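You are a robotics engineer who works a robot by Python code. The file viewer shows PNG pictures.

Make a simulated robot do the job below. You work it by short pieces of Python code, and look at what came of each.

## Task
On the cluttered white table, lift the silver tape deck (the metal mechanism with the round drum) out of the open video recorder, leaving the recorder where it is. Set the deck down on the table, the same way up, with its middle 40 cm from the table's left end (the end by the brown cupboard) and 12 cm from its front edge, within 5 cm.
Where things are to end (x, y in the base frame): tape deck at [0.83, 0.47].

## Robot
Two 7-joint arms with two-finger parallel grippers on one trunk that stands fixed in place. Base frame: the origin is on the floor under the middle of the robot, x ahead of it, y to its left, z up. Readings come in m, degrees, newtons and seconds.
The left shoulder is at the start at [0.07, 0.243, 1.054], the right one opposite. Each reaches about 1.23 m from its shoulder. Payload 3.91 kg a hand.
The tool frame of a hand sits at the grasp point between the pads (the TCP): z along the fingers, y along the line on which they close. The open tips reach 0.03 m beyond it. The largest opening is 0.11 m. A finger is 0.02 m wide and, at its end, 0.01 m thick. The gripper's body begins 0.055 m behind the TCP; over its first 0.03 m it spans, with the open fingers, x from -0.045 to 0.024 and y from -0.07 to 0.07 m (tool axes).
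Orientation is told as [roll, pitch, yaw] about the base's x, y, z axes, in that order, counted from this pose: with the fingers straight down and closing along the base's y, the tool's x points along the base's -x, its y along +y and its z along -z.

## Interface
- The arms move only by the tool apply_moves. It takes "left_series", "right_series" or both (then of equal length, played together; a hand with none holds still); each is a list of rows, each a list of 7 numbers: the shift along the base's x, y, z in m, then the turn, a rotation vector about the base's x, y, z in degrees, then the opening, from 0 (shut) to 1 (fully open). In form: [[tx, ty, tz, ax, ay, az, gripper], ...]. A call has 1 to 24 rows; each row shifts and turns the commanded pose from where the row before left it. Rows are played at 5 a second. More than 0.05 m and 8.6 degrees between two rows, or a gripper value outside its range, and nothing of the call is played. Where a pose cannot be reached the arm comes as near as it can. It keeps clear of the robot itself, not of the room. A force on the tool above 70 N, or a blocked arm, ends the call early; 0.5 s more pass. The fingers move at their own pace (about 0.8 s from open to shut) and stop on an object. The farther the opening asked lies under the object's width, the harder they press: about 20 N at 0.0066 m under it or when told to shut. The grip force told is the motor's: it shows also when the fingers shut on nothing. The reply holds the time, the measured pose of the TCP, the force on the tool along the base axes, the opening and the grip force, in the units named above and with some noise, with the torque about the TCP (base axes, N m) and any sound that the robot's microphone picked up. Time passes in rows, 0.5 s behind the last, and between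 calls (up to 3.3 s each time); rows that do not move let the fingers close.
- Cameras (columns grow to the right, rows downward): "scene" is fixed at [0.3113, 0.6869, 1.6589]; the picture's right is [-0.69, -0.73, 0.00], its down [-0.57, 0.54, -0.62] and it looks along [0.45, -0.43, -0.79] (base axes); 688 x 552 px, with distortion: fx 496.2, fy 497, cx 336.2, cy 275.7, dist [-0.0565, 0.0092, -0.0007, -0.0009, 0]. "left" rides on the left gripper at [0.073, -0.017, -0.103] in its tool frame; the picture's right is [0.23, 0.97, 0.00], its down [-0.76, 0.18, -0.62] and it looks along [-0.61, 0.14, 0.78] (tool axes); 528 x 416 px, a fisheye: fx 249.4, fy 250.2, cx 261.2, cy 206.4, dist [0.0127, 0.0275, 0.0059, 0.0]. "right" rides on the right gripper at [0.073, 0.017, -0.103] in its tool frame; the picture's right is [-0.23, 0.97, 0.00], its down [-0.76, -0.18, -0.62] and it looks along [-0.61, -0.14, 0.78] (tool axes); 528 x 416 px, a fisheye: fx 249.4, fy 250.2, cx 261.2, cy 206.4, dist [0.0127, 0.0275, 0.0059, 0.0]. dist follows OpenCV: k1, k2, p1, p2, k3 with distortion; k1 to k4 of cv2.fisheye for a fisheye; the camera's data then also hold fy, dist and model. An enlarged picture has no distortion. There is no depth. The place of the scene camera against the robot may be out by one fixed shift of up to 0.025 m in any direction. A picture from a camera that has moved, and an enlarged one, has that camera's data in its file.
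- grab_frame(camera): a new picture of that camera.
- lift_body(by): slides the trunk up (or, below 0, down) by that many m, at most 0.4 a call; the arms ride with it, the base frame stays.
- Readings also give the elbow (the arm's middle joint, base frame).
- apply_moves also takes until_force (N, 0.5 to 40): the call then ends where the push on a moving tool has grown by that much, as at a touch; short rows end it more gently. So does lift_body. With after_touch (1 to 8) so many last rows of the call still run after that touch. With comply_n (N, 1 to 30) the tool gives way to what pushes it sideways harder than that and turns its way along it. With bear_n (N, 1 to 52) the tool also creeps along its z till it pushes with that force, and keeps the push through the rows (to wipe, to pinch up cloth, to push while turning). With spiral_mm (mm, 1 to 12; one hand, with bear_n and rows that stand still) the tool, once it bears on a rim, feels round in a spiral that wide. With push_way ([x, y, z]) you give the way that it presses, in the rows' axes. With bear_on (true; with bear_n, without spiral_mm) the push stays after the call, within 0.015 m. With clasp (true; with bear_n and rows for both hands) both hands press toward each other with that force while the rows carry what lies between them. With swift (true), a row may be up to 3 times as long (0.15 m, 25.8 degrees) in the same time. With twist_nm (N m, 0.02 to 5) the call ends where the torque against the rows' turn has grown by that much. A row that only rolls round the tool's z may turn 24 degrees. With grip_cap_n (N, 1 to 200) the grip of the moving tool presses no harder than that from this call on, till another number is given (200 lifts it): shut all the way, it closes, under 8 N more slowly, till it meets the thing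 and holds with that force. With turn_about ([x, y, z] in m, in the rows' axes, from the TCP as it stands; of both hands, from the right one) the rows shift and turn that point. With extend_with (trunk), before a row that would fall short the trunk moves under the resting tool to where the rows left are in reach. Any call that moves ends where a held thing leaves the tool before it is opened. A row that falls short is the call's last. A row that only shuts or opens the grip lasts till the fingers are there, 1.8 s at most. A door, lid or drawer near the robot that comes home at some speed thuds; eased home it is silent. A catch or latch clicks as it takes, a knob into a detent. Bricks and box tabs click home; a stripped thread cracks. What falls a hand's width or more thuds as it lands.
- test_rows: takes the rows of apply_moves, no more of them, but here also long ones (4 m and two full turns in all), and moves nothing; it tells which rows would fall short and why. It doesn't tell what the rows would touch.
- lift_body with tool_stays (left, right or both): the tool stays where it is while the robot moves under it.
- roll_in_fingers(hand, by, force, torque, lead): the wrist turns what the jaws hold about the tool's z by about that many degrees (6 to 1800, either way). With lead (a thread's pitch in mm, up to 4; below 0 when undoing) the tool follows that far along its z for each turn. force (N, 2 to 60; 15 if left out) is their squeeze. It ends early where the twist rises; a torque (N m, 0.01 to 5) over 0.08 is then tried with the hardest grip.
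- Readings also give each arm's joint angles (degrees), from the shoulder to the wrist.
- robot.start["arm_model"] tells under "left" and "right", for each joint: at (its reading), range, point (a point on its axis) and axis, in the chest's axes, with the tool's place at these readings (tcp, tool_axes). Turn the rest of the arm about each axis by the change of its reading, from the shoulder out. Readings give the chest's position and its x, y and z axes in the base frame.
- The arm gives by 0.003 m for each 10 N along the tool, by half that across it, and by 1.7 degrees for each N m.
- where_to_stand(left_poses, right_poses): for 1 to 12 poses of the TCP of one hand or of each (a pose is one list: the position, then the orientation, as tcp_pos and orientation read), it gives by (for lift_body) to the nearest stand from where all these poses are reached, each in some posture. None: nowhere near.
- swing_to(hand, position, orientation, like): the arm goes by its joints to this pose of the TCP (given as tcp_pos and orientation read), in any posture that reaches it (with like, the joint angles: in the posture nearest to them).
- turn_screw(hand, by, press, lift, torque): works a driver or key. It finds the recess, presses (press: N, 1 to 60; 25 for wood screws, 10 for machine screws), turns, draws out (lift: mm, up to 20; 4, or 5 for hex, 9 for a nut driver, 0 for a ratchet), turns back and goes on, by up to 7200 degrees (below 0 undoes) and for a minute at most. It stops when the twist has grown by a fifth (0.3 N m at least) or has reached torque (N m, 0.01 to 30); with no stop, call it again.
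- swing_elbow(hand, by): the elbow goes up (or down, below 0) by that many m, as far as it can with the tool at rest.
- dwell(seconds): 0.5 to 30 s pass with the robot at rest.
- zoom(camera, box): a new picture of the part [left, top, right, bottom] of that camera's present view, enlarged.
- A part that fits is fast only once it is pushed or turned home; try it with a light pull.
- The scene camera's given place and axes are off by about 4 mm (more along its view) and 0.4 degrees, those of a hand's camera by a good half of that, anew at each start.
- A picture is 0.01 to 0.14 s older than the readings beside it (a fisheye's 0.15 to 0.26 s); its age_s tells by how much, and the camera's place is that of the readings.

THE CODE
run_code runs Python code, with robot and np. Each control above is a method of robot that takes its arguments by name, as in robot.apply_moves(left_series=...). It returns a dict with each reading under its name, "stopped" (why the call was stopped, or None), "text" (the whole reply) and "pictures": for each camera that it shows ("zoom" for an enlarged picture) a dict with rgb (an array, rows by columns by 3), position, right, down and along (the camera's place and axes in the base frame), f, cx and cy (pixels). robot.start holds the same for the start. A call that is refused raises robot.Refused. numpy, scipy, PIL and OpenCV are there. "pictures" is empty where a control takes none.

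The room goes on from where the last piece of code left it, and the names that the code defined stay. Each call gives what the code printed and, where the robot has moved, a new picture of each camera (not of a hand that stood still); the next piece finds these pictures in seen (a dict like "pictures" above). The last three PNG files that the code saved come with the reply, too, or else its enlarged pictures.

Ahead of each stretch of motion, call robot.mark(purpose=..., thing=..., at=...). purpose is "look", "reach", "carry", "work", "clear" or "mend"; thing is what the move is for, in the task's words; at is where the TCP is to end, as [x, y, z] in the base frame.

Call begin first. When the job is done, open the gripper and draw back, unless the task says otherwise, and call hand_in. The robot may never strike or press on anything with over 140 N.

Request:
begin()

```text
The code runs in /workdir/runs/start0.
clock: 0.0
left_tcp_pos: [0.6845, 0.333, 0.9599]
left_orientation: [-0.1, 0.1, 0.0]
left_contact_force: [0.3, -0.1, -0.6]
left_ft_torque: [0.02, -0.05, 0.0]
left_gripper_width: 0.1098
left_gripper_force: 0.1
left_joint angles: [66.0, 56.0, -47.6, 115.5, 86.6, -115.2, 53.7]
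left_elbow: [0.3796, 0.6779, 0.9446]
right_tcp_pos: [0.6574, -0.2265, 0.9947]
right_orientation: [-0.1, 0.0, 0.0]
right_contact_force: [0.3, 0.5, 0.3]
right_ft_torque: [0.03, 0.0, 0.01]
right_gripper_width: 0.11
right_gripper_force: 0.0
right_joint angles: [74.8, 48.7, -54.8, 118.9, 92.0, -115.3, 67.5]
right_elbow: [0.4453, -0.6257, 0.9735]
trunk travel left (down, up): [-0.499, 0.441]
chest position: [0.0088, 0.0013, 1.0534]
chest axes: [[1.0, -0.0002, -0.0089], [0.0002, 1.0, -0.0006], [0.0089, 0.0006, 1.0]]
at 0 s; pictures: scene, right, left
```

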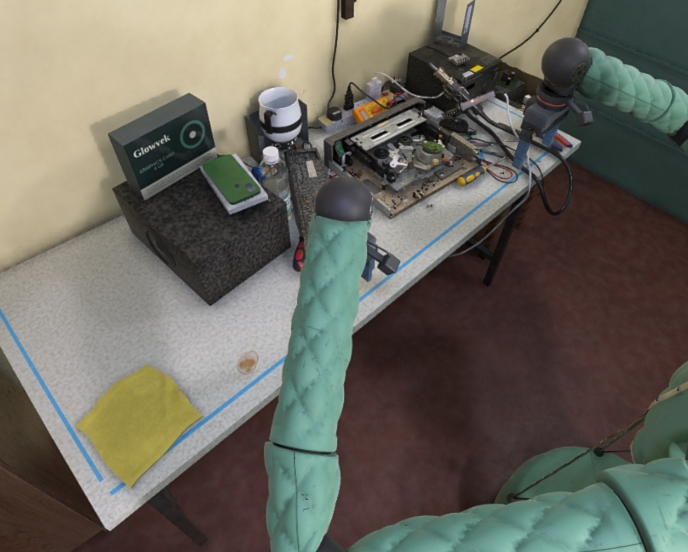

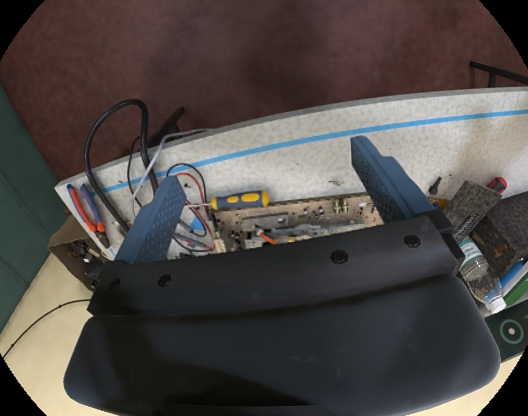

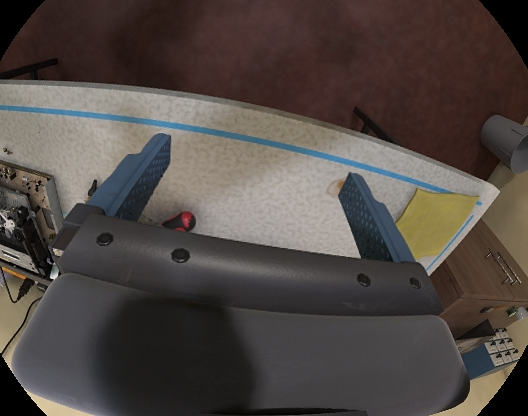

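```python
from PIL import Image
import cv2
print(robot.start.keys())
for k,p in robot.start['pictures'].items():
    print(k,{a:b for a,b in p.items() if a!='rgb'})
print(robot.start['arm_model'])
z=robot.zoom(camera='scene',box=[310,80,500,230])
print({a:b for a,b in z['pictures']['zoom'].items() if a!='rgb'}, z['pictures']['zoom']['rgb'].shape)
Z1=z['pictures']['zoom']
Image.fromarray(Z1['rgb']).save('z1.png')
z=robot.zoom(camera='scene',box=[340,100,455,192])
Z2=z['pictures']['zoom']
Image.fromarray(Z2['rgb']).save('z2.png')
```

```text
dict_keys(['stopped', 'text', 'clock', 'left_tcp_pos', 'left_orientation', 'left_contact_force', 'left_ft_torque', 'left_gripper_width', 'left_gripper_force', 'left_joint angles', 'left_elbow', 'right_tcp_pos', 'right_orientation', 'right_contact_force', 'right_ft_torque', 'right_gripper_width', 'right_gripper_force', 'right_joint angles', 'right_elbow', 'trunk travel left (down, up)', 'chest position', 'chest axes', 'pictures', 'arm_model'])
scene {'position': array([0.3113, 0.6869, 1.6589]), 'right': array([-0.6879, -0.7258,  0.    ]), 'down': array([-0.5699,  0.5402, -0.6192]), 'along': array([ 0.4494, -0.426 , -0.7852]), 'f': 496.2, 'cx': 336.2, 'cy': 275.7, 'fy': 497.0, 'dist': array([-0.0565,  0.0092, -0.0007, -0.0009,  0.    ]), 'model': 'radial', 'age_s': 0.025}
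right {'position': array([ 0.5842, -0.2089,  1.0972]), 'right': array([ 0.2272,  0.9739, -0.0017]), 'down': array([ 0.7622, -0.1768,  0.6227]), 'along': array([ 0.6061, -0.1427, -0.7825]), 'f': 249.4, 'cx': 261.2, 'cy': 206.4, 'fy': 250.2, 'dist': array([0.0127, 0.0275, 0.0059, 0.    ]), 'model': 'fisheye', 'age_s': 0.171}
left {'position': array([0.6113, 0.3157, 1.0646]), 'right': array([-2.272e-01,  9.738e-01, -3.000e-04]), 'down': array([0.762 , 0.1781, 0.6226]), 'along': array([ 0.6063,  0.1413, -0.7825]), 'f': 249.4, 'cx': 261.2, 'cy': 206.4, 'fy': 250.2, 'dist': array([0.0127, 0.0275, 0.0059, 0.    ]), 'model': 'fisheye', 'age_s': 0.2}
{'left': {'at': [66.02, 55.97, -47.55, 115.45, 86.59, -115.23, 53.67], 'range': [[-66.0, 170.0], [-23.0, 147.0], [-147.0, 147.0], [2.0, 144.0], [-164.0, 164.0], [-115.0, 115.0], [-172.0, 172.0]], 'point': [[0.0606, 0.1552, 0.0014], [0.0606, 0.2419, 0.0014], [0.1438, 0.3764, -0.0346], [0.369, 0.6748, -0.1049], [0.4838, 0.5795, -0.0369], [0.6633, 0.3319, 0.1105], [0.6642, 0.332, 0.0556]], 'axis': [[0.0, -1.0, -0.0006], [0.3982, -0.0005, 0.9173], [-0.5133, -0.8289, 0.2223], [0.2193, -0.3771, -0.8998], [-0.5286, 0.7293, -0.4345], [-0.8056, -0.5923, -0.0141], [-0.0167, -0.001, 0.9999]], 'slides': [False, False, False, False, False, False, False], 'tcp': [0.6665, 0.3321, -0.0794], 'tool_axes': [[-0.9999, 0.0001, -0.0167], [0.0001, 1.0, 0.001], [0.0167, 0.001, -0.9999]]}, 'right': {'at': [74.77, 48.71, -54.78, 118.92, 92.0, -115.29, 67.48], 'range': [[-66.0, 170.0], [-23.0, 147.0], [-147.0, 147.0], [2.0, 144.0], [-164.0, 164.0], [-115.0, 115.0], [-172.0, 172.0]], 'point': [[0.0606, -0.1565, 0.0012], [0.0606, -0.2431, 0.0011], [0.1641, -0.365, -0.0261], [0.4332, -0.6294, -0.0748], [0.5214, -0.5108, -0.0039], [0.6366, -0.2274, 0.1432], [0.6375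, -0.2274, 0.0882]], 'axis': [[0.0, -1.0, -0.0006], [-0.2541, 0.0006, -0.9672], [0.6382, -0.7513, -0.1681], [-0.2116, -0.3811, 0.9], [0.3393, 0.8349, 0.4333], [0.9234, -0.3835, 0.0159], [0.0173, 0.0002, -0.9998]], 'slides': [False, False, False, False, False, False, False], 'tcp': [0.6398, -0.2273, -0.0468], 'tool_axes': [[-0.9998, 0.0005, -0.0173], [0.0005, 1.0, 0.0002], [0.0173, 0.0002, -0.9998]]}}
{'position': array([0.3113, 0.6869, 1.6589]), 'right': array([-0.6879, -0.7258,  0.    ]), 'down': array([-0.5699,  0.5402, -0.6192]), 'along': array([ 0.4494, -0.426 , -0.7852]), 'f': 1771.3, 'cx': 93.9, 'cy': 709.1, 'age_s': 0.025} (548, 688, 3)
at 0 s; pictures: z1.png, z2.png
```

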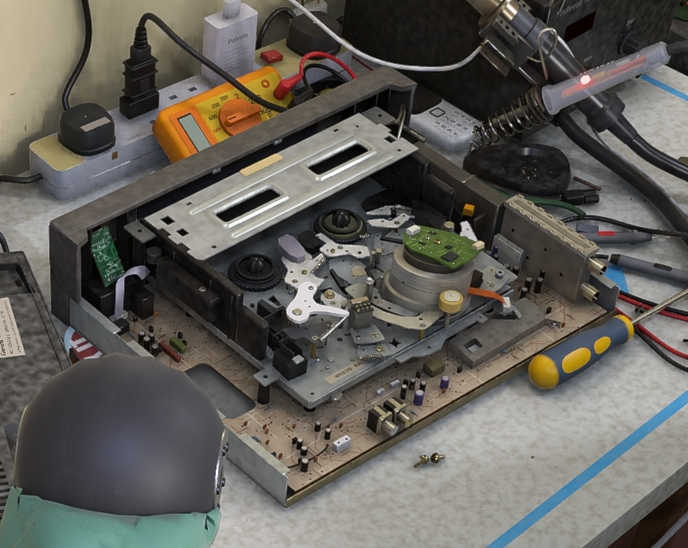

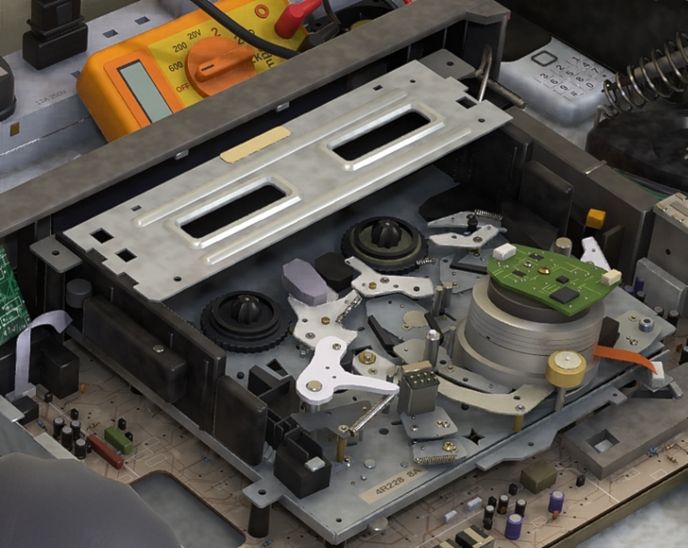

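```python
S0=robot.start['pictures']
def zz(cam,box,name):
    z=robot.zoom(camera=cam,box=box)['pictures']['zoom']
    Image.fromarray(z['rgb']).save(name+'.png')
    print(name,z['rgb'].shape,z['f'],z['cx'],z['cy'])
    return z
R1=zz('right',[190,130,400,290],'r1')
L1=zz('left',[0,130,160,300],'l1')
Z3=zz('scene',[0,200,440,552],'z3')
```

```text
r1 (528, 528, 3) 558.3 169.7 253.8
l1 (528, 528, 3) 431.0 712.4 238.3
z3 (548, 688, 3) 744.7 526.8 115.9
at 0 s; pictures: r1.png, l1.png, z3.png
```

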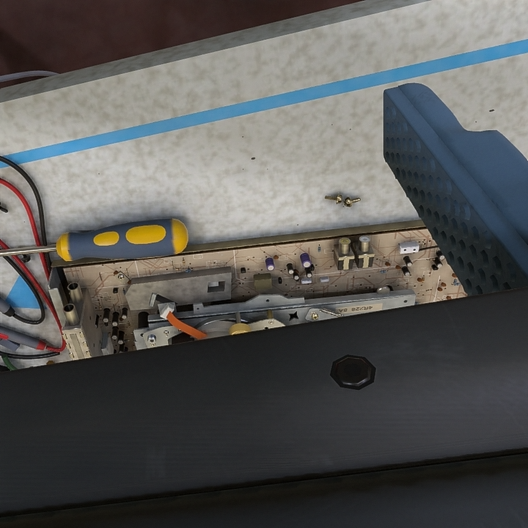

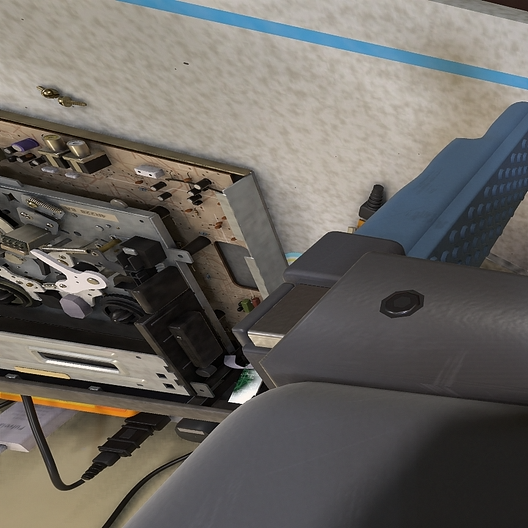

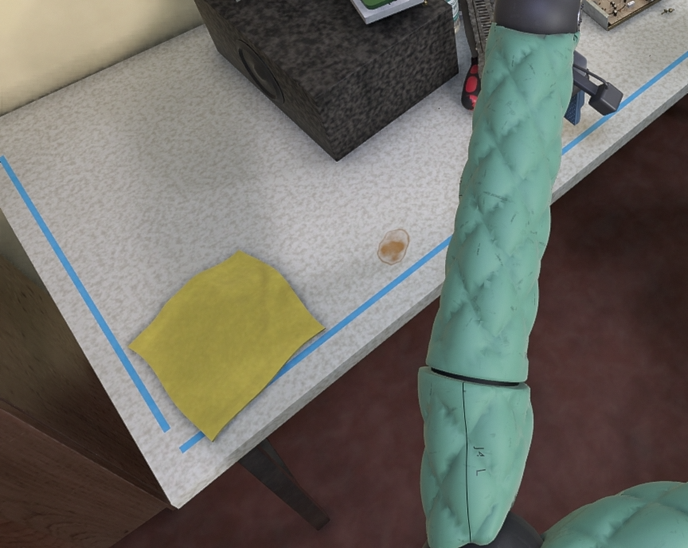

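```python
def ray(p,u,v):
    f=p['f']; fy=p.get('fy',f)
    K=np.array([[f,0,p['cx']],[0,fy,p['cy']],[0,0,1.]])
    pt=np.array([[[u,v]]],float)
    m=p.get('model')
    if m=='fisheye': x,y=cv2.fisheye.undistortPoints(pt,K,np.array(p['dist'],float))[0,0]
    elif m=='radial': x,y=cv2.undistortPoints(pt,K,np.array(p['dist'],float))[0,0]
    else: x,y=(u-p['cx'])/f,(v-p['cy'])/fy
    d=np.array(p['right'])*x+np.array(p['down'])*y+np.array(p['along'])
    return np.array(p['position'],float),d/np.linalg.norm(d)
def tri(*obs):
    A=np.zeros((3,3));b=np.zeros(3);rs=[]
    for p,u,v in obs:
        o,d=ray(p,u,v);M=np.eye(3)-np.outer(d,d);A+=M;b+=M@o;rs.append((o,M))
    X=np.linalg.solve(A,b)
    return X.round(4),[round(float(np.linalg.norm(M@(X-o))),4) for o,M in rs]
def onz(p,u,v,z):
    o,d=ray(p,u,v);return (o+d*(z-o[2])/d[2]).round(4)
def proj(p,X):
    X=np.atleast_2d(np.array(X,float))-np.array(p['position'])
    c=np.stack([X@p['right'],X@p['down'],X@p['along']],1)
    f=p['f']; fy=p.get('fy',f)
    K=np.array([[f,0,p['cx']],[0,fy,p['cy']],[0,0,1.]])
    m=p.get('model')
    if m=='fisheye': return cv2.fisheye.projectPoints(c[None],np.zeros(3),np.zeros(3),K,np.array(p['dist'],float))[0].reshape(-1,2)
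    return cv2.projectPoints(c,np.zeros(3),np.zeros(3),K,np.array(p['dist'],float) if m else None)[0].reshape(-1,2)
for z in (R1,L1): print({a:b for a,b in z.items() if a!='rgb'})
print(tri((R1,349,201),(L1,66,101)),tri((R1,349,201),(L1,66,101),(Z1,424,461)))
print(tri((R1,340,199),(L1,52,93)),tri((R1,340,199),(L1,52,93),(Z1,436,458)))
print('white conn',tri((R1,409,247),(L1,149,172)),tri((R1,409,247),(L1,149,172),(Z1,342,442)))
L2=zz('left',[320,130,520,290],'l2')
R2=zz('right',[40,120,240,280],'r2')
Z4=zz('scene',[420,80,600,224],'z4')
```

```text
{'position': array([ 0.5842, -0.2089,  1.0972]), 'right': array([ 0.2272,  0.9739, -0.0017]), 'down': array([ 0.7622, -0.1768,  0.6227]), 'along': array([ 0.6061, -0.1427, -0.7825]), 'f': 558.3, 'cx': 169.7, 'cy': 253.8, 'age_s': 0.171}
{'position': array([0.6113, 0.3157, 1.0646]), 'right': array([-2.272e-01,  9.738e-01, -3.000e-04]), 'down': array([0.762 , 0.1781, 0.6226]), 'along': array([ 0.6063,  0.1413, -0.7825]), 'f': 431.0, 'cx': 712.4, 'cy': 238.3, 'age_s': 0.2}
(array([ 0.8389, -0.1308,  0.7458]), [0.0011, 0.0011]) (array([ 0.8348, -0.1333,  0.7505]), [0.0015, 0.0065, 0.0072])
(array([ 0.8349, -0.1373,  0.7458]), [0.0005, 0.0005]) (array([ 0.8303, -0.1402,  0.7512]), [0.0016, 0.0072, 0.0082])
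white conn (array([ 0.8849, -0.0894,  0.7568]), [0.0015, 0.0015]) (array([ 0.8804, -0.0926,  0.7623]), [0.0021, 0.0074, 0.008])
l2 (528, 528, 3) 386.7 -92.9 254.5
r2 (528, 528, 3) 463.5 567.4 281.3
z4 (548, 688, 3) 1829.7 -310.0 738.1
at 0 s; pictures: l2.png, r2.png, z4.png
```

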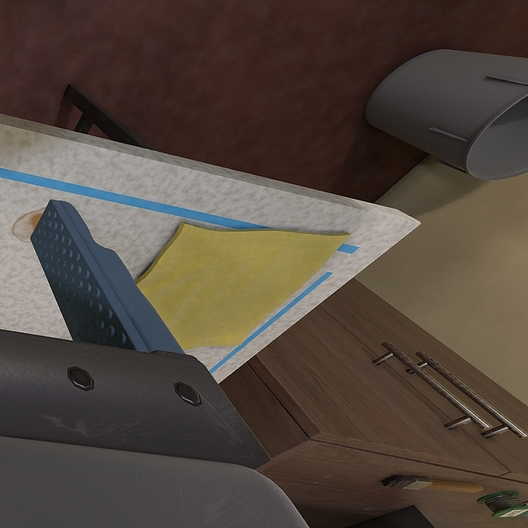

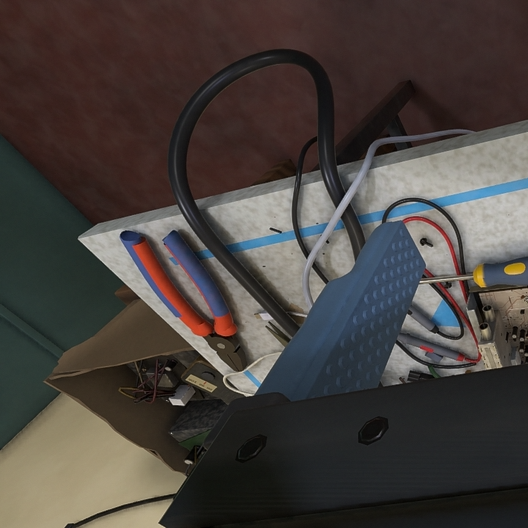

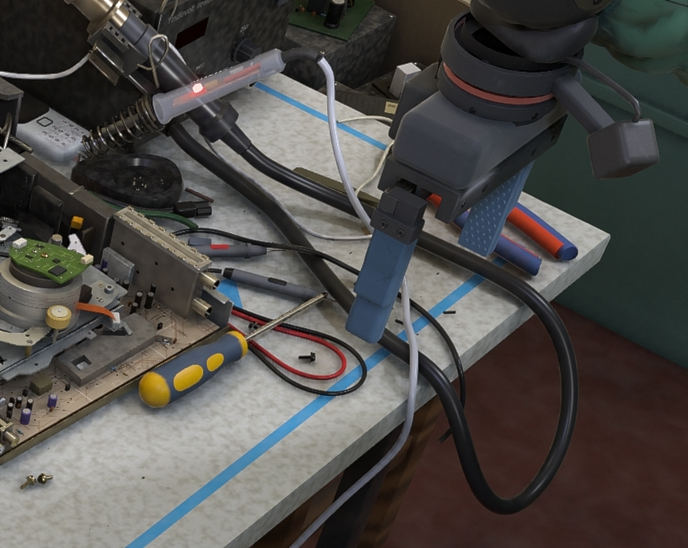

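```python
from scipy.optimize import least_squares
from scipy.spatial.transform import Rotation as Rot
C=[ ([(R1,349,201),(L1,66,101),(Z1,424,461)],0.003),
([(R1,340,199),(L1,52,93),(Z1,436,458)],0.003),
([(R1,409,247),(L1,149,172),(Z1,342,442)],None),
([(R1,253,158),(Z4,143,477)],0),
([(R2,78,237),(Z4,610,235)],0),
([(L2,421,223),(Z3,176,508)],0),
([(L2,351,234),(Z3,212,440)],0.002),
([(L2,183,223),(Z3,326,329)],0.002),
([(L2,357,250),(Z3,181,448)],0),
([(L2,329,273),(Z3,167,430)],0),
([(R2,427,242),(Z4,308,357)],0.002)]
def which(p):
    if p['position'][2]>1.5: return 0
    return 1 if p['position'][1]>0 else 2
def adj(p,t,r):
    q=dict(p);R=Rot.from_rotvec(r).as_matrix()
    q['position']=np.array(p['position'])+t
    for k in('right','down','along'): q[k]=R@np.array(p[k])
    return q
def res(x):
    out=[]
    cams=x[:18].reshape(3,6);zt=x[18];P=x[19:].reshape(-1,3)
    for (obs,h),X in zip(C,P):
        for p,u,v in obs:
            c=cams[which(p)]
            out+=list((proj(adj(p,c[:3],c[3:]),X)[0]-[u,v])/1.5)
        if h is not None: out.append((X[2]-zt-h)/0.001)
    out+=list(cams[0,:3]/0.015)+list(cams[0,3:]/0.007)
    for i in(1,2): out+=list(cams[i,:3]/0.002)+list(cams[i,3:]/0.004)
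    return np.array(out)
x0=np.r_[np.zeros(18),0.742,np.concatenate([tri(*o)[0] for o,h in C])]
s=least_squares(res,x0)
np.set_printoptions(precision=4,suppress=True)
print(s.cost,s.x[:18].reshape(3,6),s.x[18],s.x[19:].reshape(-1,3))
cams=s.x[:18].reshape(3,6);ZT=s.x[18]
def A(p):
    c=cams[which(p)];return adj(p,c[:3],c[3:])
print(proj(A(Z4),[[0.6574,-0.2265+0.06,0.9647],[0.6574,-0.2265-0.055,0.9647]]))
```

```text
14.105504238179256 [[-0.0011  0.0132 -0.0014 -0.001   0.0015  0.0074]
 [ 0.0001 -0.0005 -0.0009  0.001   0.0008  0.0002]
 [-0.0001  0.0003  0.001   0.0005 -0.0008 -0.0021]] 0.7417673436317257 [[ 0.8395 -0.1304  0.7448]
 [ 0.8354 -0.1374  0.7449]
 [ 0.8859 -0.0893  0.7564]
 [ 0.7892 -0.1954  0.7415]
 [ 0.7074 -0.698   0.7418]
 [ 0.7029  0.8667  0.7407]
 [ 0.7312  0.8036  0.7446]
 [ 0.7575  0.6308  0.7438]
 [ 0.7483  0.8338  0.7423]
 [ 0.7809  0.8358  0.7416]
 [ 0.7846 -0.3885  0.7438]]
[[367.1872 335.9535]
 [475.3936 252.6018]]
at 0 s; pictures: none, as the robot has not moved
```

```python
L3=zz('left',[0,180,80,290],'l3')
Z5=zz('scene',[385,120,465,184],'z5')
Z6=zz('scene',[330,115,410,179],'z6')
```

```text
l3 (528, 528, 3) 694.3 1134.4 137.7
z5 (548, 688, 3) 4177.6 -409.5 1320.2
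z6 (548, 688, 3) 4194.2 55.5 1365.2
at 0 s; pictures: l3.png, z5.png, z6.png
```

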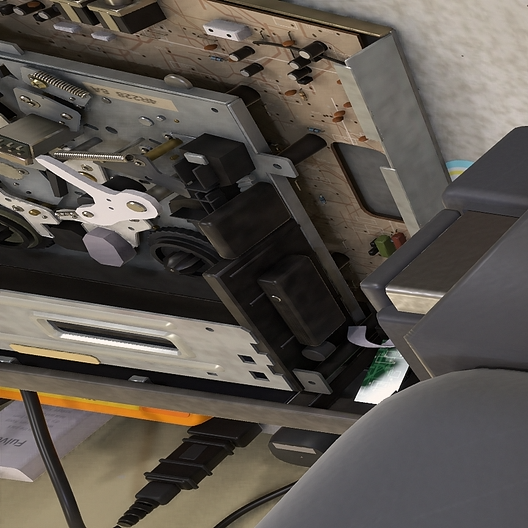

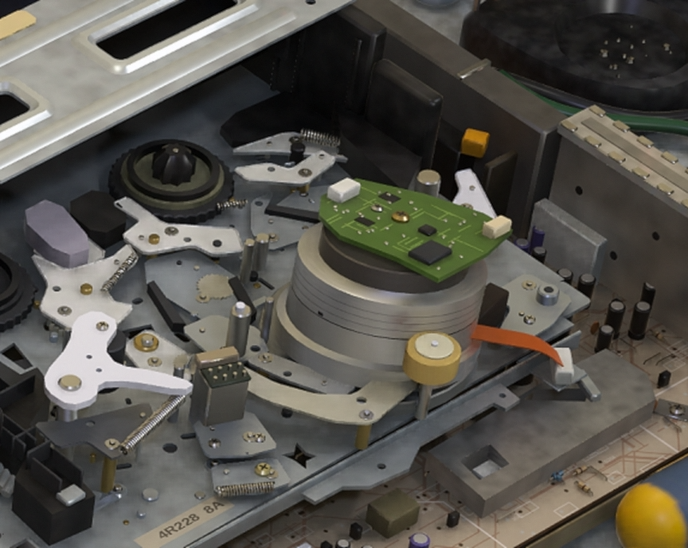

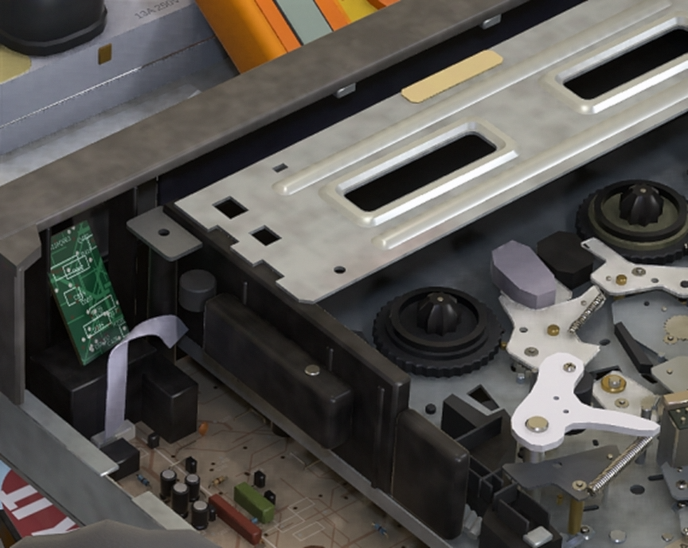

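```python
def T(*obs): return tri(*[(A(p),u,v) for p,u,v in obs])
print('sq hole1',T((L3,258,375),(Z6,230,208)))
print('sq hole2',T((L3,245,358),(Z6,265,235)))
print('round hole',T((L3,209,329),(Z6,339,269)))
print('rear lug',T((L3,312,379),(Z6,164,232)))
print('side screw',T((L3,274,299),(Z6,312,371)))
print('front lug',T((L3,275,165),(Z2,262,492)))
print('white lever pivot',T((L3,135,207),(Z6,536,423)))
print('purple',T((L3,103,247),(Z6,522,264)))
print('deck FL corner',T((L3,233,99),(Z2,335,535)),T((L3,233,99),(Z2,335,535),(R1,414,296)))
print('label end',T((L3,99,360),(Z6,404,96)))
print('clip',T((L3,139,379),(Z6,345,89)))
print('roller',T((R1,239,328),(Z5,433,345)))
print('connector',T((R1,167,309),(Z5,564,362)))
print('star',T((R1,294,316),(Z5,300,455)))
print('nut',T((R1,151,339),(Z5,547,292)))
print('rec FL bottom',T((L3,393,30),(Z1,289,505)))
```

```text
sq hole1 (array([ 1.1014, -0.1195,  0.821 ]), [0.0009, 0.0009])
sq hole2 (array([ 1.0841, -0.1187,  0.8203]), [0.0011, 0.0011])
round hole (array([ 1.0552, -0.1227,  0.8208]), [0.0007, 0.0007])
rear lug (array([ 1.1144, -0.1026,  0.8132]), [0.0009, 0.0009])
side screw (array([ 1.0347, -0.0906,  0.8096]), [0.0007, 0.0007])
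front lug (array([ 0.9599, -0.0847,  0.7756]), [0.001, 0.001])
white lever pivot (array([ 0.9713, -0.1266,  0.8065]), [0.0006, 0.0006])
purple (array([ 1.0496, -0.2085,  0.7816]), [0.0014, 0.0014])
deck FL corner (array([ 0.9246, -0.0963,  0.7657]), [0.0009, 0.0009]) (array([ 0.9204, -0.09  ,  0.7721]), [0.0022, 0.0004, 0.0018])
label end (array([ 1.1055, -0.2046,  0.8207]), [0.0006, 0.0006])
clip (array([ 1.1204, -0.1912,  0.8222]), [0.0004, 0.0004])
roller (array([ 0.9067, -0.2298,  0.7974]), [0.0043, 0.0043])
connector (array([ 0.8921, -0.2838,  0.7736]), [0.001, 0.001])
star (array([ 0.9208, -0.1845,  0.7748]), [0.0001, 0.0001])
nut (array([ 0.9165, -0.3032,  0.7789]), [0.0, 0.0])
rec FL bottom (array([ 0.881 , -0.028 ,  0.7377]), [0.001, 0.001])
at 0 s; pictures: none, as the robot has not moved
```

```python
def ortho(p,z,xr,yr,ppm,name=None,step=0.05):
    H=int((xr[1]-xr[0])*ppm);W=int((yr[1]-yr[0])*ppm)
    xs=xr[1]-np.arange(H)/ppm; ys=yr[1]-np.arange(W)/ppm
    X=np.stack(np.meshgrid(xs,ys,indexing='ij'),-1).reshape(-1,2)
    uv=proj(A(p),np.c_[X,np.full(len(X),z)]).reshape(H,W,2).astype(np.float32)
    im=cv2.remap(p['rgb'],uv[...,0],uv[...,1],cv2.INTER_CUBIC).copy()
    for x in np.arange(np.ceil(xr[0]/step)*step,xr[1],step):
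        r=int(round((xr[1]-x)*ppm));im[min(r,H-1),::4]=(0,255,255);cv2.putText(im,'%.2f'%x,(2,r-2),0,0.4,(255,255,0),1)
    for y in np.arange(np.ceil(yr[0]/step)*step,yr[1],step):
        c=int(round((yr[1]-y)*ppm));im[::4,min(c,W-1)]=(0,255,255);cv2.putText(im,'%.2f'%y,(c+2,12),0,0.4,(255,255,0),1)
    if name: Image.fromarray(im).save(name+'.png')
    return im
ortho(Z1,0.821,(0.82,1.2),(-0.45,0.0),2000,'o1')
ortho(Z1,0.775,(0.82,1.2),(-0.45,0.0),2000,'o2')
ortho(S0['scene'],ZT,(0.6,1.4),(-0.2,0.95),900,'o3');
```

```text
at 0 s; pictures: o1.png, o2.png, o3.png
```

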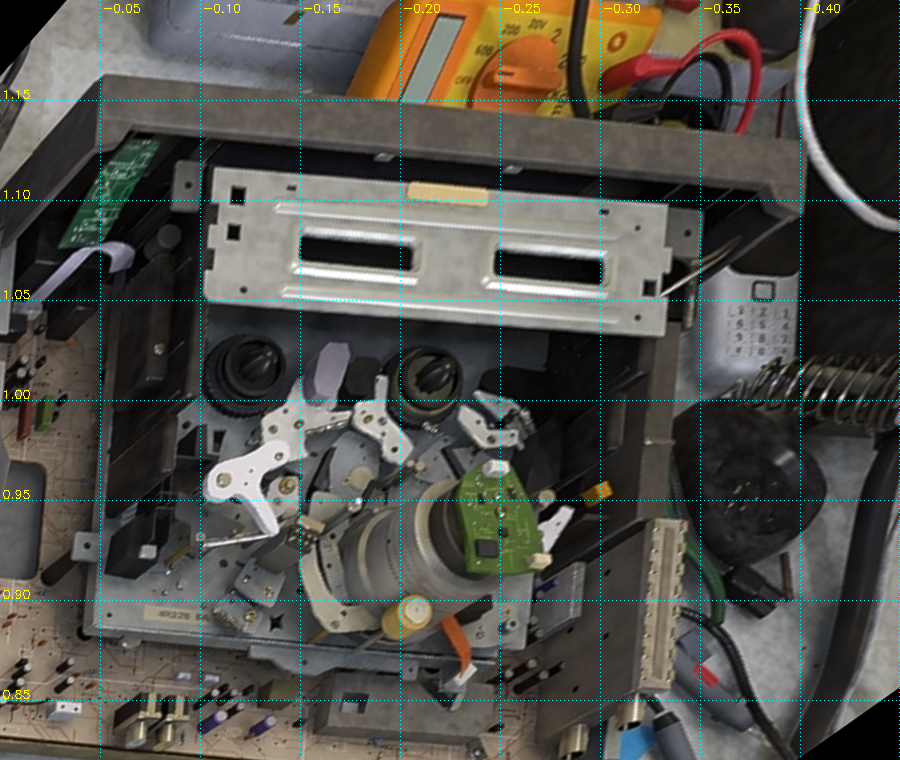

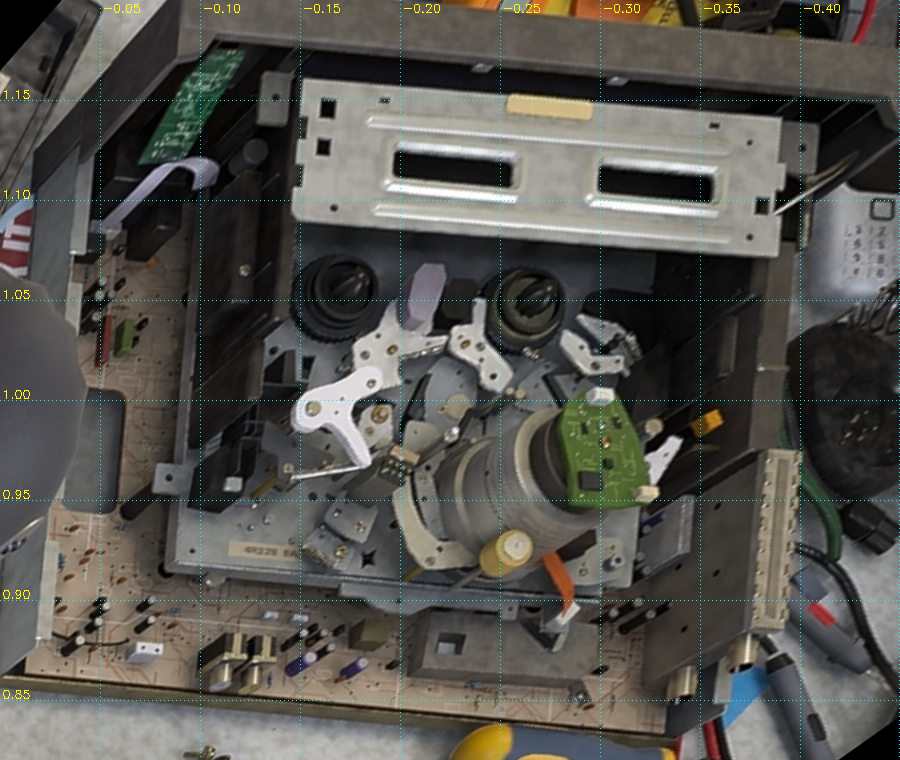

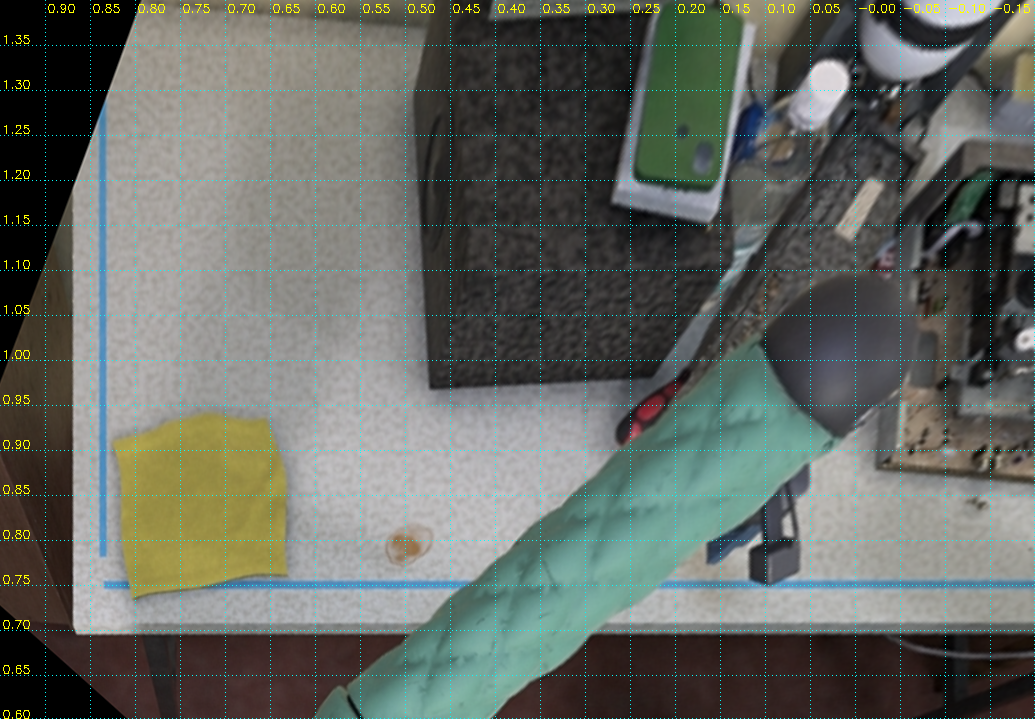

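```python
def crop(p,box,s,name):
    im=Image.fromarray(p['rgb']).crop(box).resize(((box[2]-box[0])*s,(box[3]-box[1])*s),Image.BICUBIC);im.save(name+'.png')
crop(Z5,(220,150,580,450),3,'c1')
R3=zz('right',[235,205,315,255],'r3')
for z in (0.80,0.81,0.82,0.83): print(z,onz(A(Z5),392,262,z),onz(A(Z5),401,216,z))
print(onz(A(Z5),372,360,0.777))
print(robot.where_to_stand(left_poses=[[0.945,-0.243,0.825,0,0,-63],[0.945,-0.243,0.95,0,0,-63],[0.765,0.44,0.80,0,0,-58]])['text'])
print(robot.where_to_stand(right_poses=[[0.945,-0.243,0.825,0,0,-63],[0.945,-0.243,0.95,0,0,-63],[0.765,0.44,0.80,0,0,-58]])['text'])
print(robot.test_rows(left_series=[[0.26,-0.576,0.0,0,0,-63,1],[0,0,-0.135,0,0,0,1],[0,0,0.135,0,0,0,1],[-0.18,0.683,0,0,0,5,1],[0,0,-0.16,0,0,0,1]])['text'])
print(robot.test_rows(right_series=[[0.2876,-0.0165,-0.035,0,0,-63,1],[0,0,-0.135,0,0,0,1],[0,0,0.135,0,0,0,1],[-0.18,0.683,0,0,0,5,1],[0,0,-0.16,0,0,0,1]])['text'])
```

```text
r3 (528, 528, 3) 1609.1 171.5 107.7
0.8 [ 0.9463 -0.2542  0.8   ] [ 0.9599 -0.275   0.8   ]
0.81 [ 0.9388 -0.2431  0.81  ] [ 0.9524 -0.2636  0.81  ]
0.82 [ 0.9314 -0.232   0.82  ] [ 0.9448 -0.2523  0.82  ]
0.83 [ 0.924  -0.2208  0.83  ] [ 0.9372 -0.2409  0.83  ]
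[ 0.9346 -0.2357  0.777 ]
by: None
by: None
every row is in reach
right hand would fall short: row 4, 5 (row 4: the arm would meet the other arm; short by 0.079 m and 0.0 degrees; no clear posture reaches the last pose from here; it does with the tool turned by [25.0, 16.0, 0.0] degrees about the base axes; with extend_with the robot looks for a place from which the rows are in reach)
at 0 s; pictures: scene, c1.png, r3.png
```

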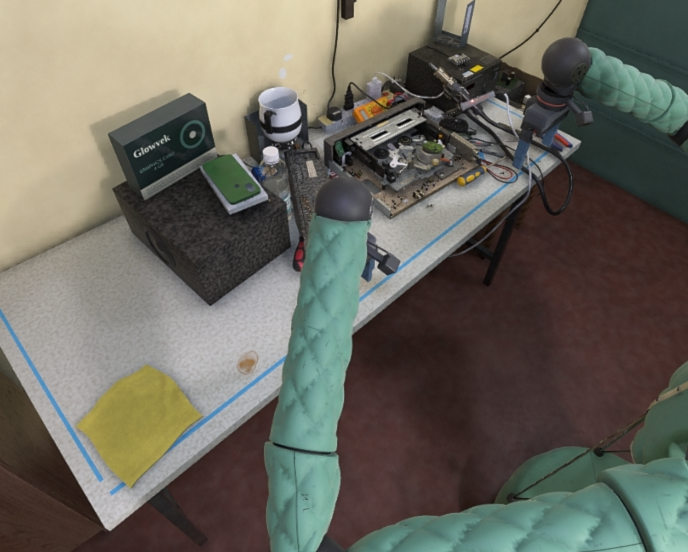

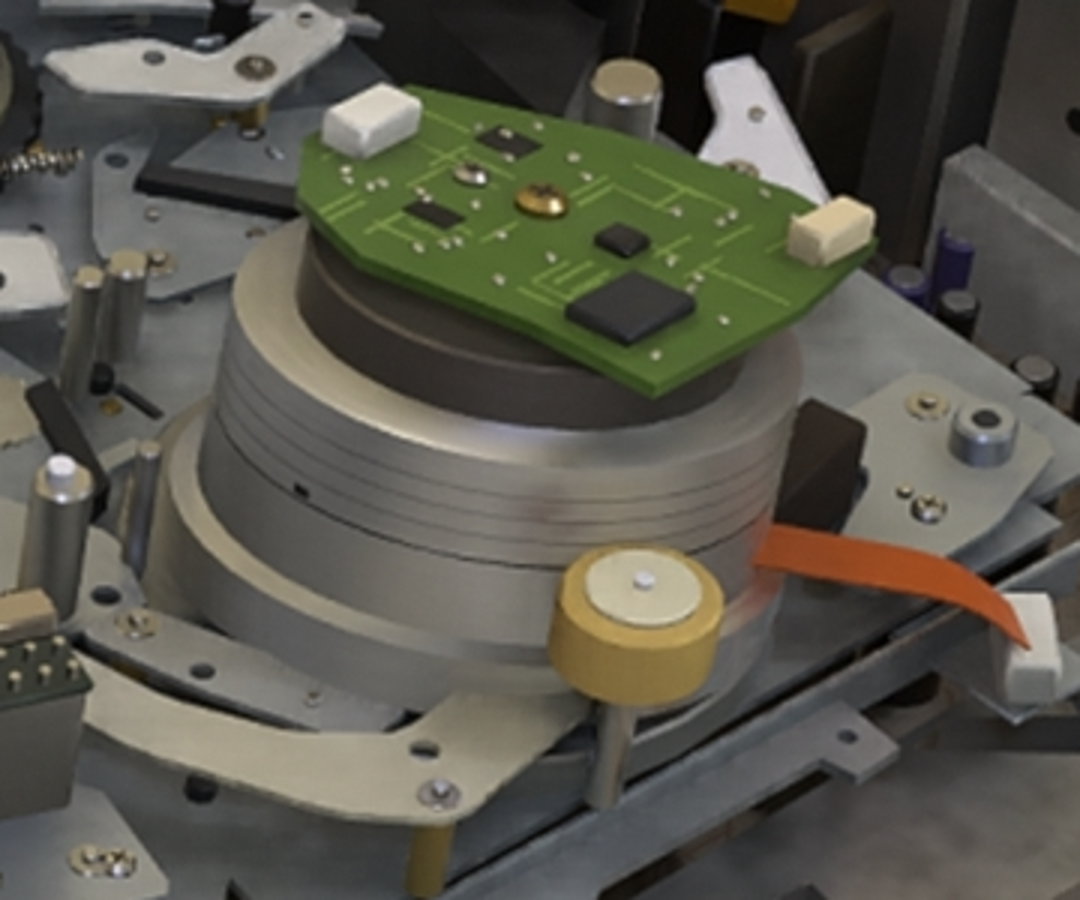

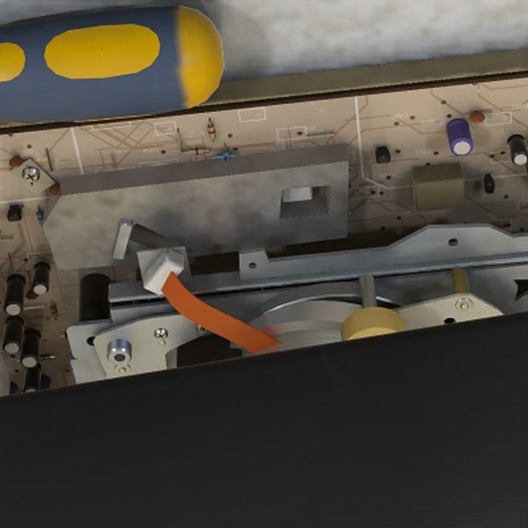

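```python
for pose in ([0.945,-0.243,0.825,0,0,-63],[0.945,-0.243,0.95,0,0,-63],[0.765,0.44,0.80,0,0,-58]):
    print(pose,robot.where_to_stand(left_poses=[pose])['text'],robot.where_to_stand(right_poses=[pose])['text'])
AM=robot.start['arm_model'];cp=np.array(robot.start['chest position']);ca=np.array(robot.start['chest axes']).T
def fk(h,q):
    m=AM[h];pts=np.array(m['point']+[m['tcp']]);ax=np.array(m['axis']);Rt=np.array(m['tool_axes']).T
    for i in range(7):
        R=Rot.from_rotvec(ax[i]*np.radians(q[i]-m['at'][i])).as_matrix()
        pts[i+1:]=(pts[i+1:]-pts[i])@R.T+pts[i];ax[i+1:]=ax[i+1:]@R.T;Rt=R@Rt
    return pts@ca.T+cp,ca@Rt
print(fk('left',AM['left']['at'])[0]);print(fk('right',AM['right']['at'])[0])
R0=np.diag([-1.,1,-1])
def ik(h,p,yaw,q0):
    Rg=Rot.from_euler('z',yaw,degrees=True).as_matrix()@R0
    def f(q):
        P,R=fk(h,q);return np.r_[(P[-1]-p)*1000,Rot.from_matrix(R@Rg.T).as_rotvec()*300,(q-q0)*0.01]
    rg=np.array(AM[h]['range'])
    return least_squares(f,np.clip(q0,rg[:,0]+.01,rg[:,1]-.01),bounds=(rg[:,0],rg[:,1]))
q=np.array(AM['left']['at'])
for t in np.linspace(0,1,11):
    p=np.array([0.6845,0.333,0.96])*(1-t)+t*np.array([0.942,-0.245,0.93]);s_=ik('left',p,-63*t,q);q=s_.x
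print(q,s_.cost,fk('left',q)[0])
s_=ik('left',np.array([0.942,-0.245,0.82]),-63,q);print(s_.x,s_.cost,fk('left',s_.x)[0])
for dx in (0.01,0.02,0.03,0.04,0.05):
    print(dx,robot.test_rows(left_series=[[0.26,-0.576,-0.02,0,0,-63,1],[dx*0.87,-dx*0.49,-0.12,0,0,0,1]])['text'])
```

```text
[0.945, -0.243, 0.825, 0, 0, -63] by: None by: 0.0
[0.945, -0.243, 0.95, 0, 0, -63] by: None by: 0.0
[0.765, 0.44, 0.8, 0, 0, -58] by: 0.0 by: None
[[0.0694 0.1565 1.0542]
 [0.0695 0.2432 1.0541]
 [0.1524 0.3777 1.0173]
 [0.377  0.676  0.9448]
 [0.4924 0.5807 1.0118]
 [0.6731 0.3331 1.1578]
 [0.6736 0.3332 1.1029]
 [0.6747 0.3332 0.9679]]
[[ 0.0694 -0.1552  1.0542]
 [ 0.0694 -0.2418  1.0541]
 [ 0.1726 -0.3637  1.0261]
 [ 0.4412 -0.6282  0.9751]
 [ 0.5301 -0.5096  1.0452]
 [ 0.6466 -0.2261  1.1911]
 [ 0.647  -0.2262  1.1361]
 [ 0.6481 -0.2262  1.001 ]]
[  86.7989  -11.1252  -69.8392   40.3102   71.8743 -100.8056  -13.8391] 0.02522550882820602 [[ 0.0694  0.1565  1.0542]
 [ 0.0695  0.2432  1.0541]
 [ 0.2284  0.212   1.0453]
 [ 0.5933  0.1046  1.0377]
 [ 0.7239  0.0073  1.0564]
 [ 0.942  -0.245   1.1199]
 [ 0.942  -0.2449  1.065 ]
 [ 0.942  -0.245   0.93  ]]
[ 80.5142 -10.6177 -72.6083  40.7772  69.3654 -95.1009 -13.9543] 0.0043246953476991715 [[ 0.0694  0.1565  1.0542]
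 [ 0.0695  0.2432  1.0541]
 [ 0.2267  0.2134  1.0279]
 [ 0.5891  0.1087  0.9786]
 [ 0.7204  0.0104  0.9798]
 [ 0.942  -0.245   1.0099]
 [ 0.942  -0.2449  0.955 ]
 [ 0.942  -0.245   0.82  ]]
0.01 every row is in reach
0.02 every row is in reach
0.03 every row is in reach
0.04 every row is in reach
0.05 left hand would fall short: row 2 (row 2: joint 2 at its end (1 is at the shoulder); short by 0.018 m and 0.0 degrees; no clear posture reaches the last pose from here; it does with the tool turned by [-9.0, -29.0, 0.0] degrees about the base axes; with extend_with the robot looks for a place from which the rows are in reach)
at 0 s; pictures: scene
```

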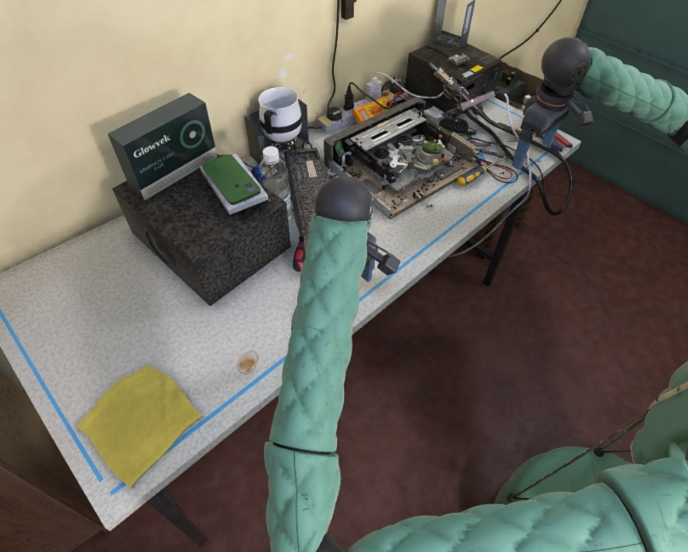

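```python
def c1(u,v): return 220+u/3-1/3,150+v/3-1/3
def height(p,top,xy):
    o,d=ray(A(p),*top);t=((np.array(xy)-o[:2])@d[:2])/(d[:2]@d[:2]);return (o+t*d).round(4)
for top,base in [((88,275),(75,400)),((125,262),(115,360)),((150,452),(135,570)),((62,480),(45,620)),((643,585),(603,800))]:
    b=onz(A(Z5),*c1(*base),0.778);print(b,height(Z5,c1(*top),b[:2]))
print('nut',T((R3,119,352),(Z5,*c1(985,418))))
print('screw',T((R3,161,335),(Z5,*c1(929,508))))
print('screw arm',T((R3,464,305),(Z5,*c1(440,793))))
print('roller base',T((R3,367,276),(Z5,*c1(603,800))))
print('ribbon',T((R3,265,345),(Z5,*c1(765,545))))
print('hole',T((R3,453,242),(Z5,381,466)))
R4=zz('right',[410,140,528,320],'r4')
Z7=zz('scene',[240,120,400,290],'z7')
```

```text
[ 0.9888 -0.2341  0.778 ] [ 0.9893 -0.2337  0.7948]
[ 0.9904 -0.2427  0.778 ] [ 0.9909 -0.2424  0.7912]
[ 0.9647 -0.2167  0.778 ] [ 0.965  -0.2165  0.7939]
[ 0.9657 -0.2031  0.778 ] [ 0.9661 -0.2028  0.7968]
[ 0.9047 -0.2244  0.778 ] [ 0.9049 -0.2243  0.8068]
nut (array([ 0.9157, -0.3027,  0.7801]), [0.0007, 0.0007])
screw (array([ 0.9126, -0.2894,  0.7778]), [0.0003, 0.0003])
screw arm (array([ 0.9115, -0.2036,  0.7865]), [0.0, 0.0])
roller base (array([ 0.9073, -0.2286,  0.7739]), [0.0002, 0.0002])
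ribbon (array([ 0.9134, -0.2597,  0.7879]), [0.0001, 0.0001])
hole (array([ 0.9022, -0.2034,  0.7711]), [0.0, 0.0])
r4 (528, 528, 3) 452.2 -289.4 187.5
z7 (548, 688, 3) 1592.0 396.1 502.0
at 0 s; pictures: r4.png, z7.png
```

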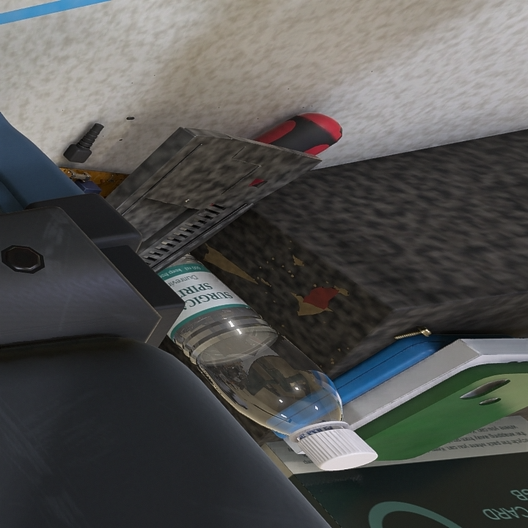

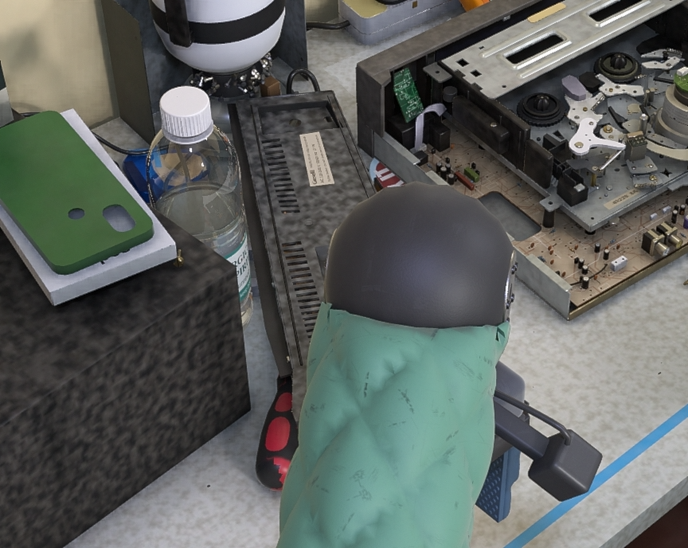

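```python
print('cap',T((R4,350,461),(Z7,185,98)))
print('zip',T((R4,425,333),(Z7,180,257)))
for z in (0.78,0.82,0.86,0.9): print(z,onz(A(R4),182,128,z),onz(A(R4),322,155,z),onz(A(Z7),248,98,z),onz(A(Z7),333,92,z),onz(A(Z7),290,370,z))
print(onz(A(R4),340,130,0.755),onz(A(Z7),270,485,0.755))
```

```text
cap (array([1.0744, 0.1863, 0.9567]), [0.0019, 0.0019])
zip (array([1.0047, 0.2534, 0.8974]), [0.0014, 0.0014])
0.78 [0.8582 0.1204 0.78  ] [0.9151 0.2467 0.78  ] [1.2327 0.0142 0.78  ] [ 1.1882 -0.046   0.78  ] [0.961  0.1992 0.78  ]
0.82 [0.8237 0.079  0.82  ] [0.8735 0.1894 0.82  ] [1.1907 0.0454 0.82  ] [ 1.1482 -0.012   0.82  ] [0.9314 0.222  0.82  ]
0.86 [0.7893 0.0376 0.86  ] [0.8319 0.1322 0.86  ] [1.1486 0.0767 0.86  ] [1.1082 0.022  0.86  ] [0.9017 0.2448 0.86  ]
0.9 [ 0.7548 -0.0037  0.9   ] [0.7903 0.0749 0.9   ] [1.1066 0.108  0.9   ] [1.0682 0.056  0.9   ] [0.872  0.2677 0.9   ]
[0.9137 0.2822 0.755 ] [0.903  0.2699 0.755 ]
at 0 s; pictures: none, as the robot has not moved
```

```python
def prof(n,r=3):
    w=np.ones(n)
    for i in range(min(r,n//2)):
        w[i]=w[-1-i]=np.sin((i+1)/(r+1)*np.pi/2)**2
    return w/w.sum()
def rows(d,rot,g0,g1,n,r=3):
    w=prof(n,r);c=np.cumsum(w)
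    return [[*(np.array(d)*a).tolist(),*(np.array(rot,float)*a).tolist(),float(np.clip(g0+(g1-g0)*b,0,1))] for a,b in zip(w,c)]
cmd=np.array(robot.start['left_tcp_pos'],float)
tgt=np.array([0.94,-0.243,0.915])
robot.mark(purpose='reach',thing='tape deck',at=[0.94,-0.243,0.82])
r=robot.apply_moves(left_series=rows(tgt-cmd,[0,0,-63],1,0.8,17))
cmd=tgt.copy();print(r['text'])
```

```text
clock: 4.7
left_tcp_pos: [0.9372, -0.2422, 0.9188]
left_orientation: [-0.2, -0.1, -62.9]
left_contact_force: [-0.4, -0.3, -0.1]
left_ft_torque: [-0.01, -0.02, -0.02]
left_gripper_width: 0.0901
left_gripper_force: 0.0
left_joint angles: [89.7, -7.1, -79.2, 47.2, 82.1, -97.2, -9.3]
left_elbow: [0.6013, 0.1422, 1.0606]
right_tcp_pos: [0.6589, -0.2275, 0.9934]
right_orientation: [0.0, 0.1, 0.0]
right_contact_force: [0.1, -0.2, 1.2]
right_ft_torque: [-0.01, -0.02, 0.01]
right_gripper_width: 0.11
right_gripper_force: 0.1
right_joint angles: [75.0, 48.4, -54.8, 119.1, 92.1, -115.6, 68.0]
right_elbow: [0.4458, -0.6284, 0.9755]
left joints allow a turn about the tool's z of: [160.0, -180.0]
trunk travel left (down, up): [-0.499, 0.441]
chest position: [0.012, -0.0031, 1.0537]
chest axes: [[0.9999, 0.0, -0.011], [0.0, 1.0, 0.0039], [0.011, -0.0039, 0.9999]]
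at 5 s; pictures: scene, left
```

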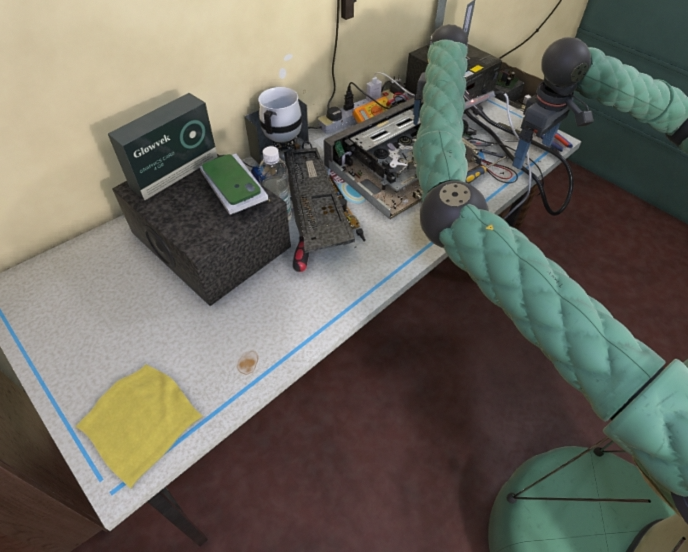

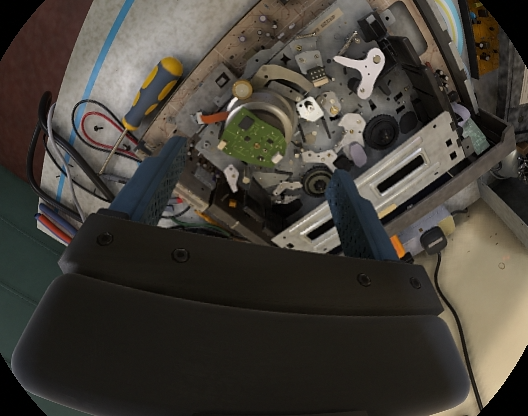

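```python
H0=robot.grab_frame(camera='left')['pictures']['left']
H1=zz('left',[195,60,325,190],'h1')
H2=zz('left',[260,80,500,280],'h2')
H3=zz('left',[150,0,480,280],'h3')
print(H1['position'],seen['left']['position'])
```

```text
h1 (528, 528, 3) 869.7 268.8 584.8
h2 (528, 528, 3) 357.5 1.8 327.2
h3 (528, 528, 3) 191.8 116.6 411.0
[ 0.8891 -0.1834  1.0213] [ 0.8891 -0.1834  1.0213]
at 5 s; pictures: h1.png, h2.png, h3.png
```

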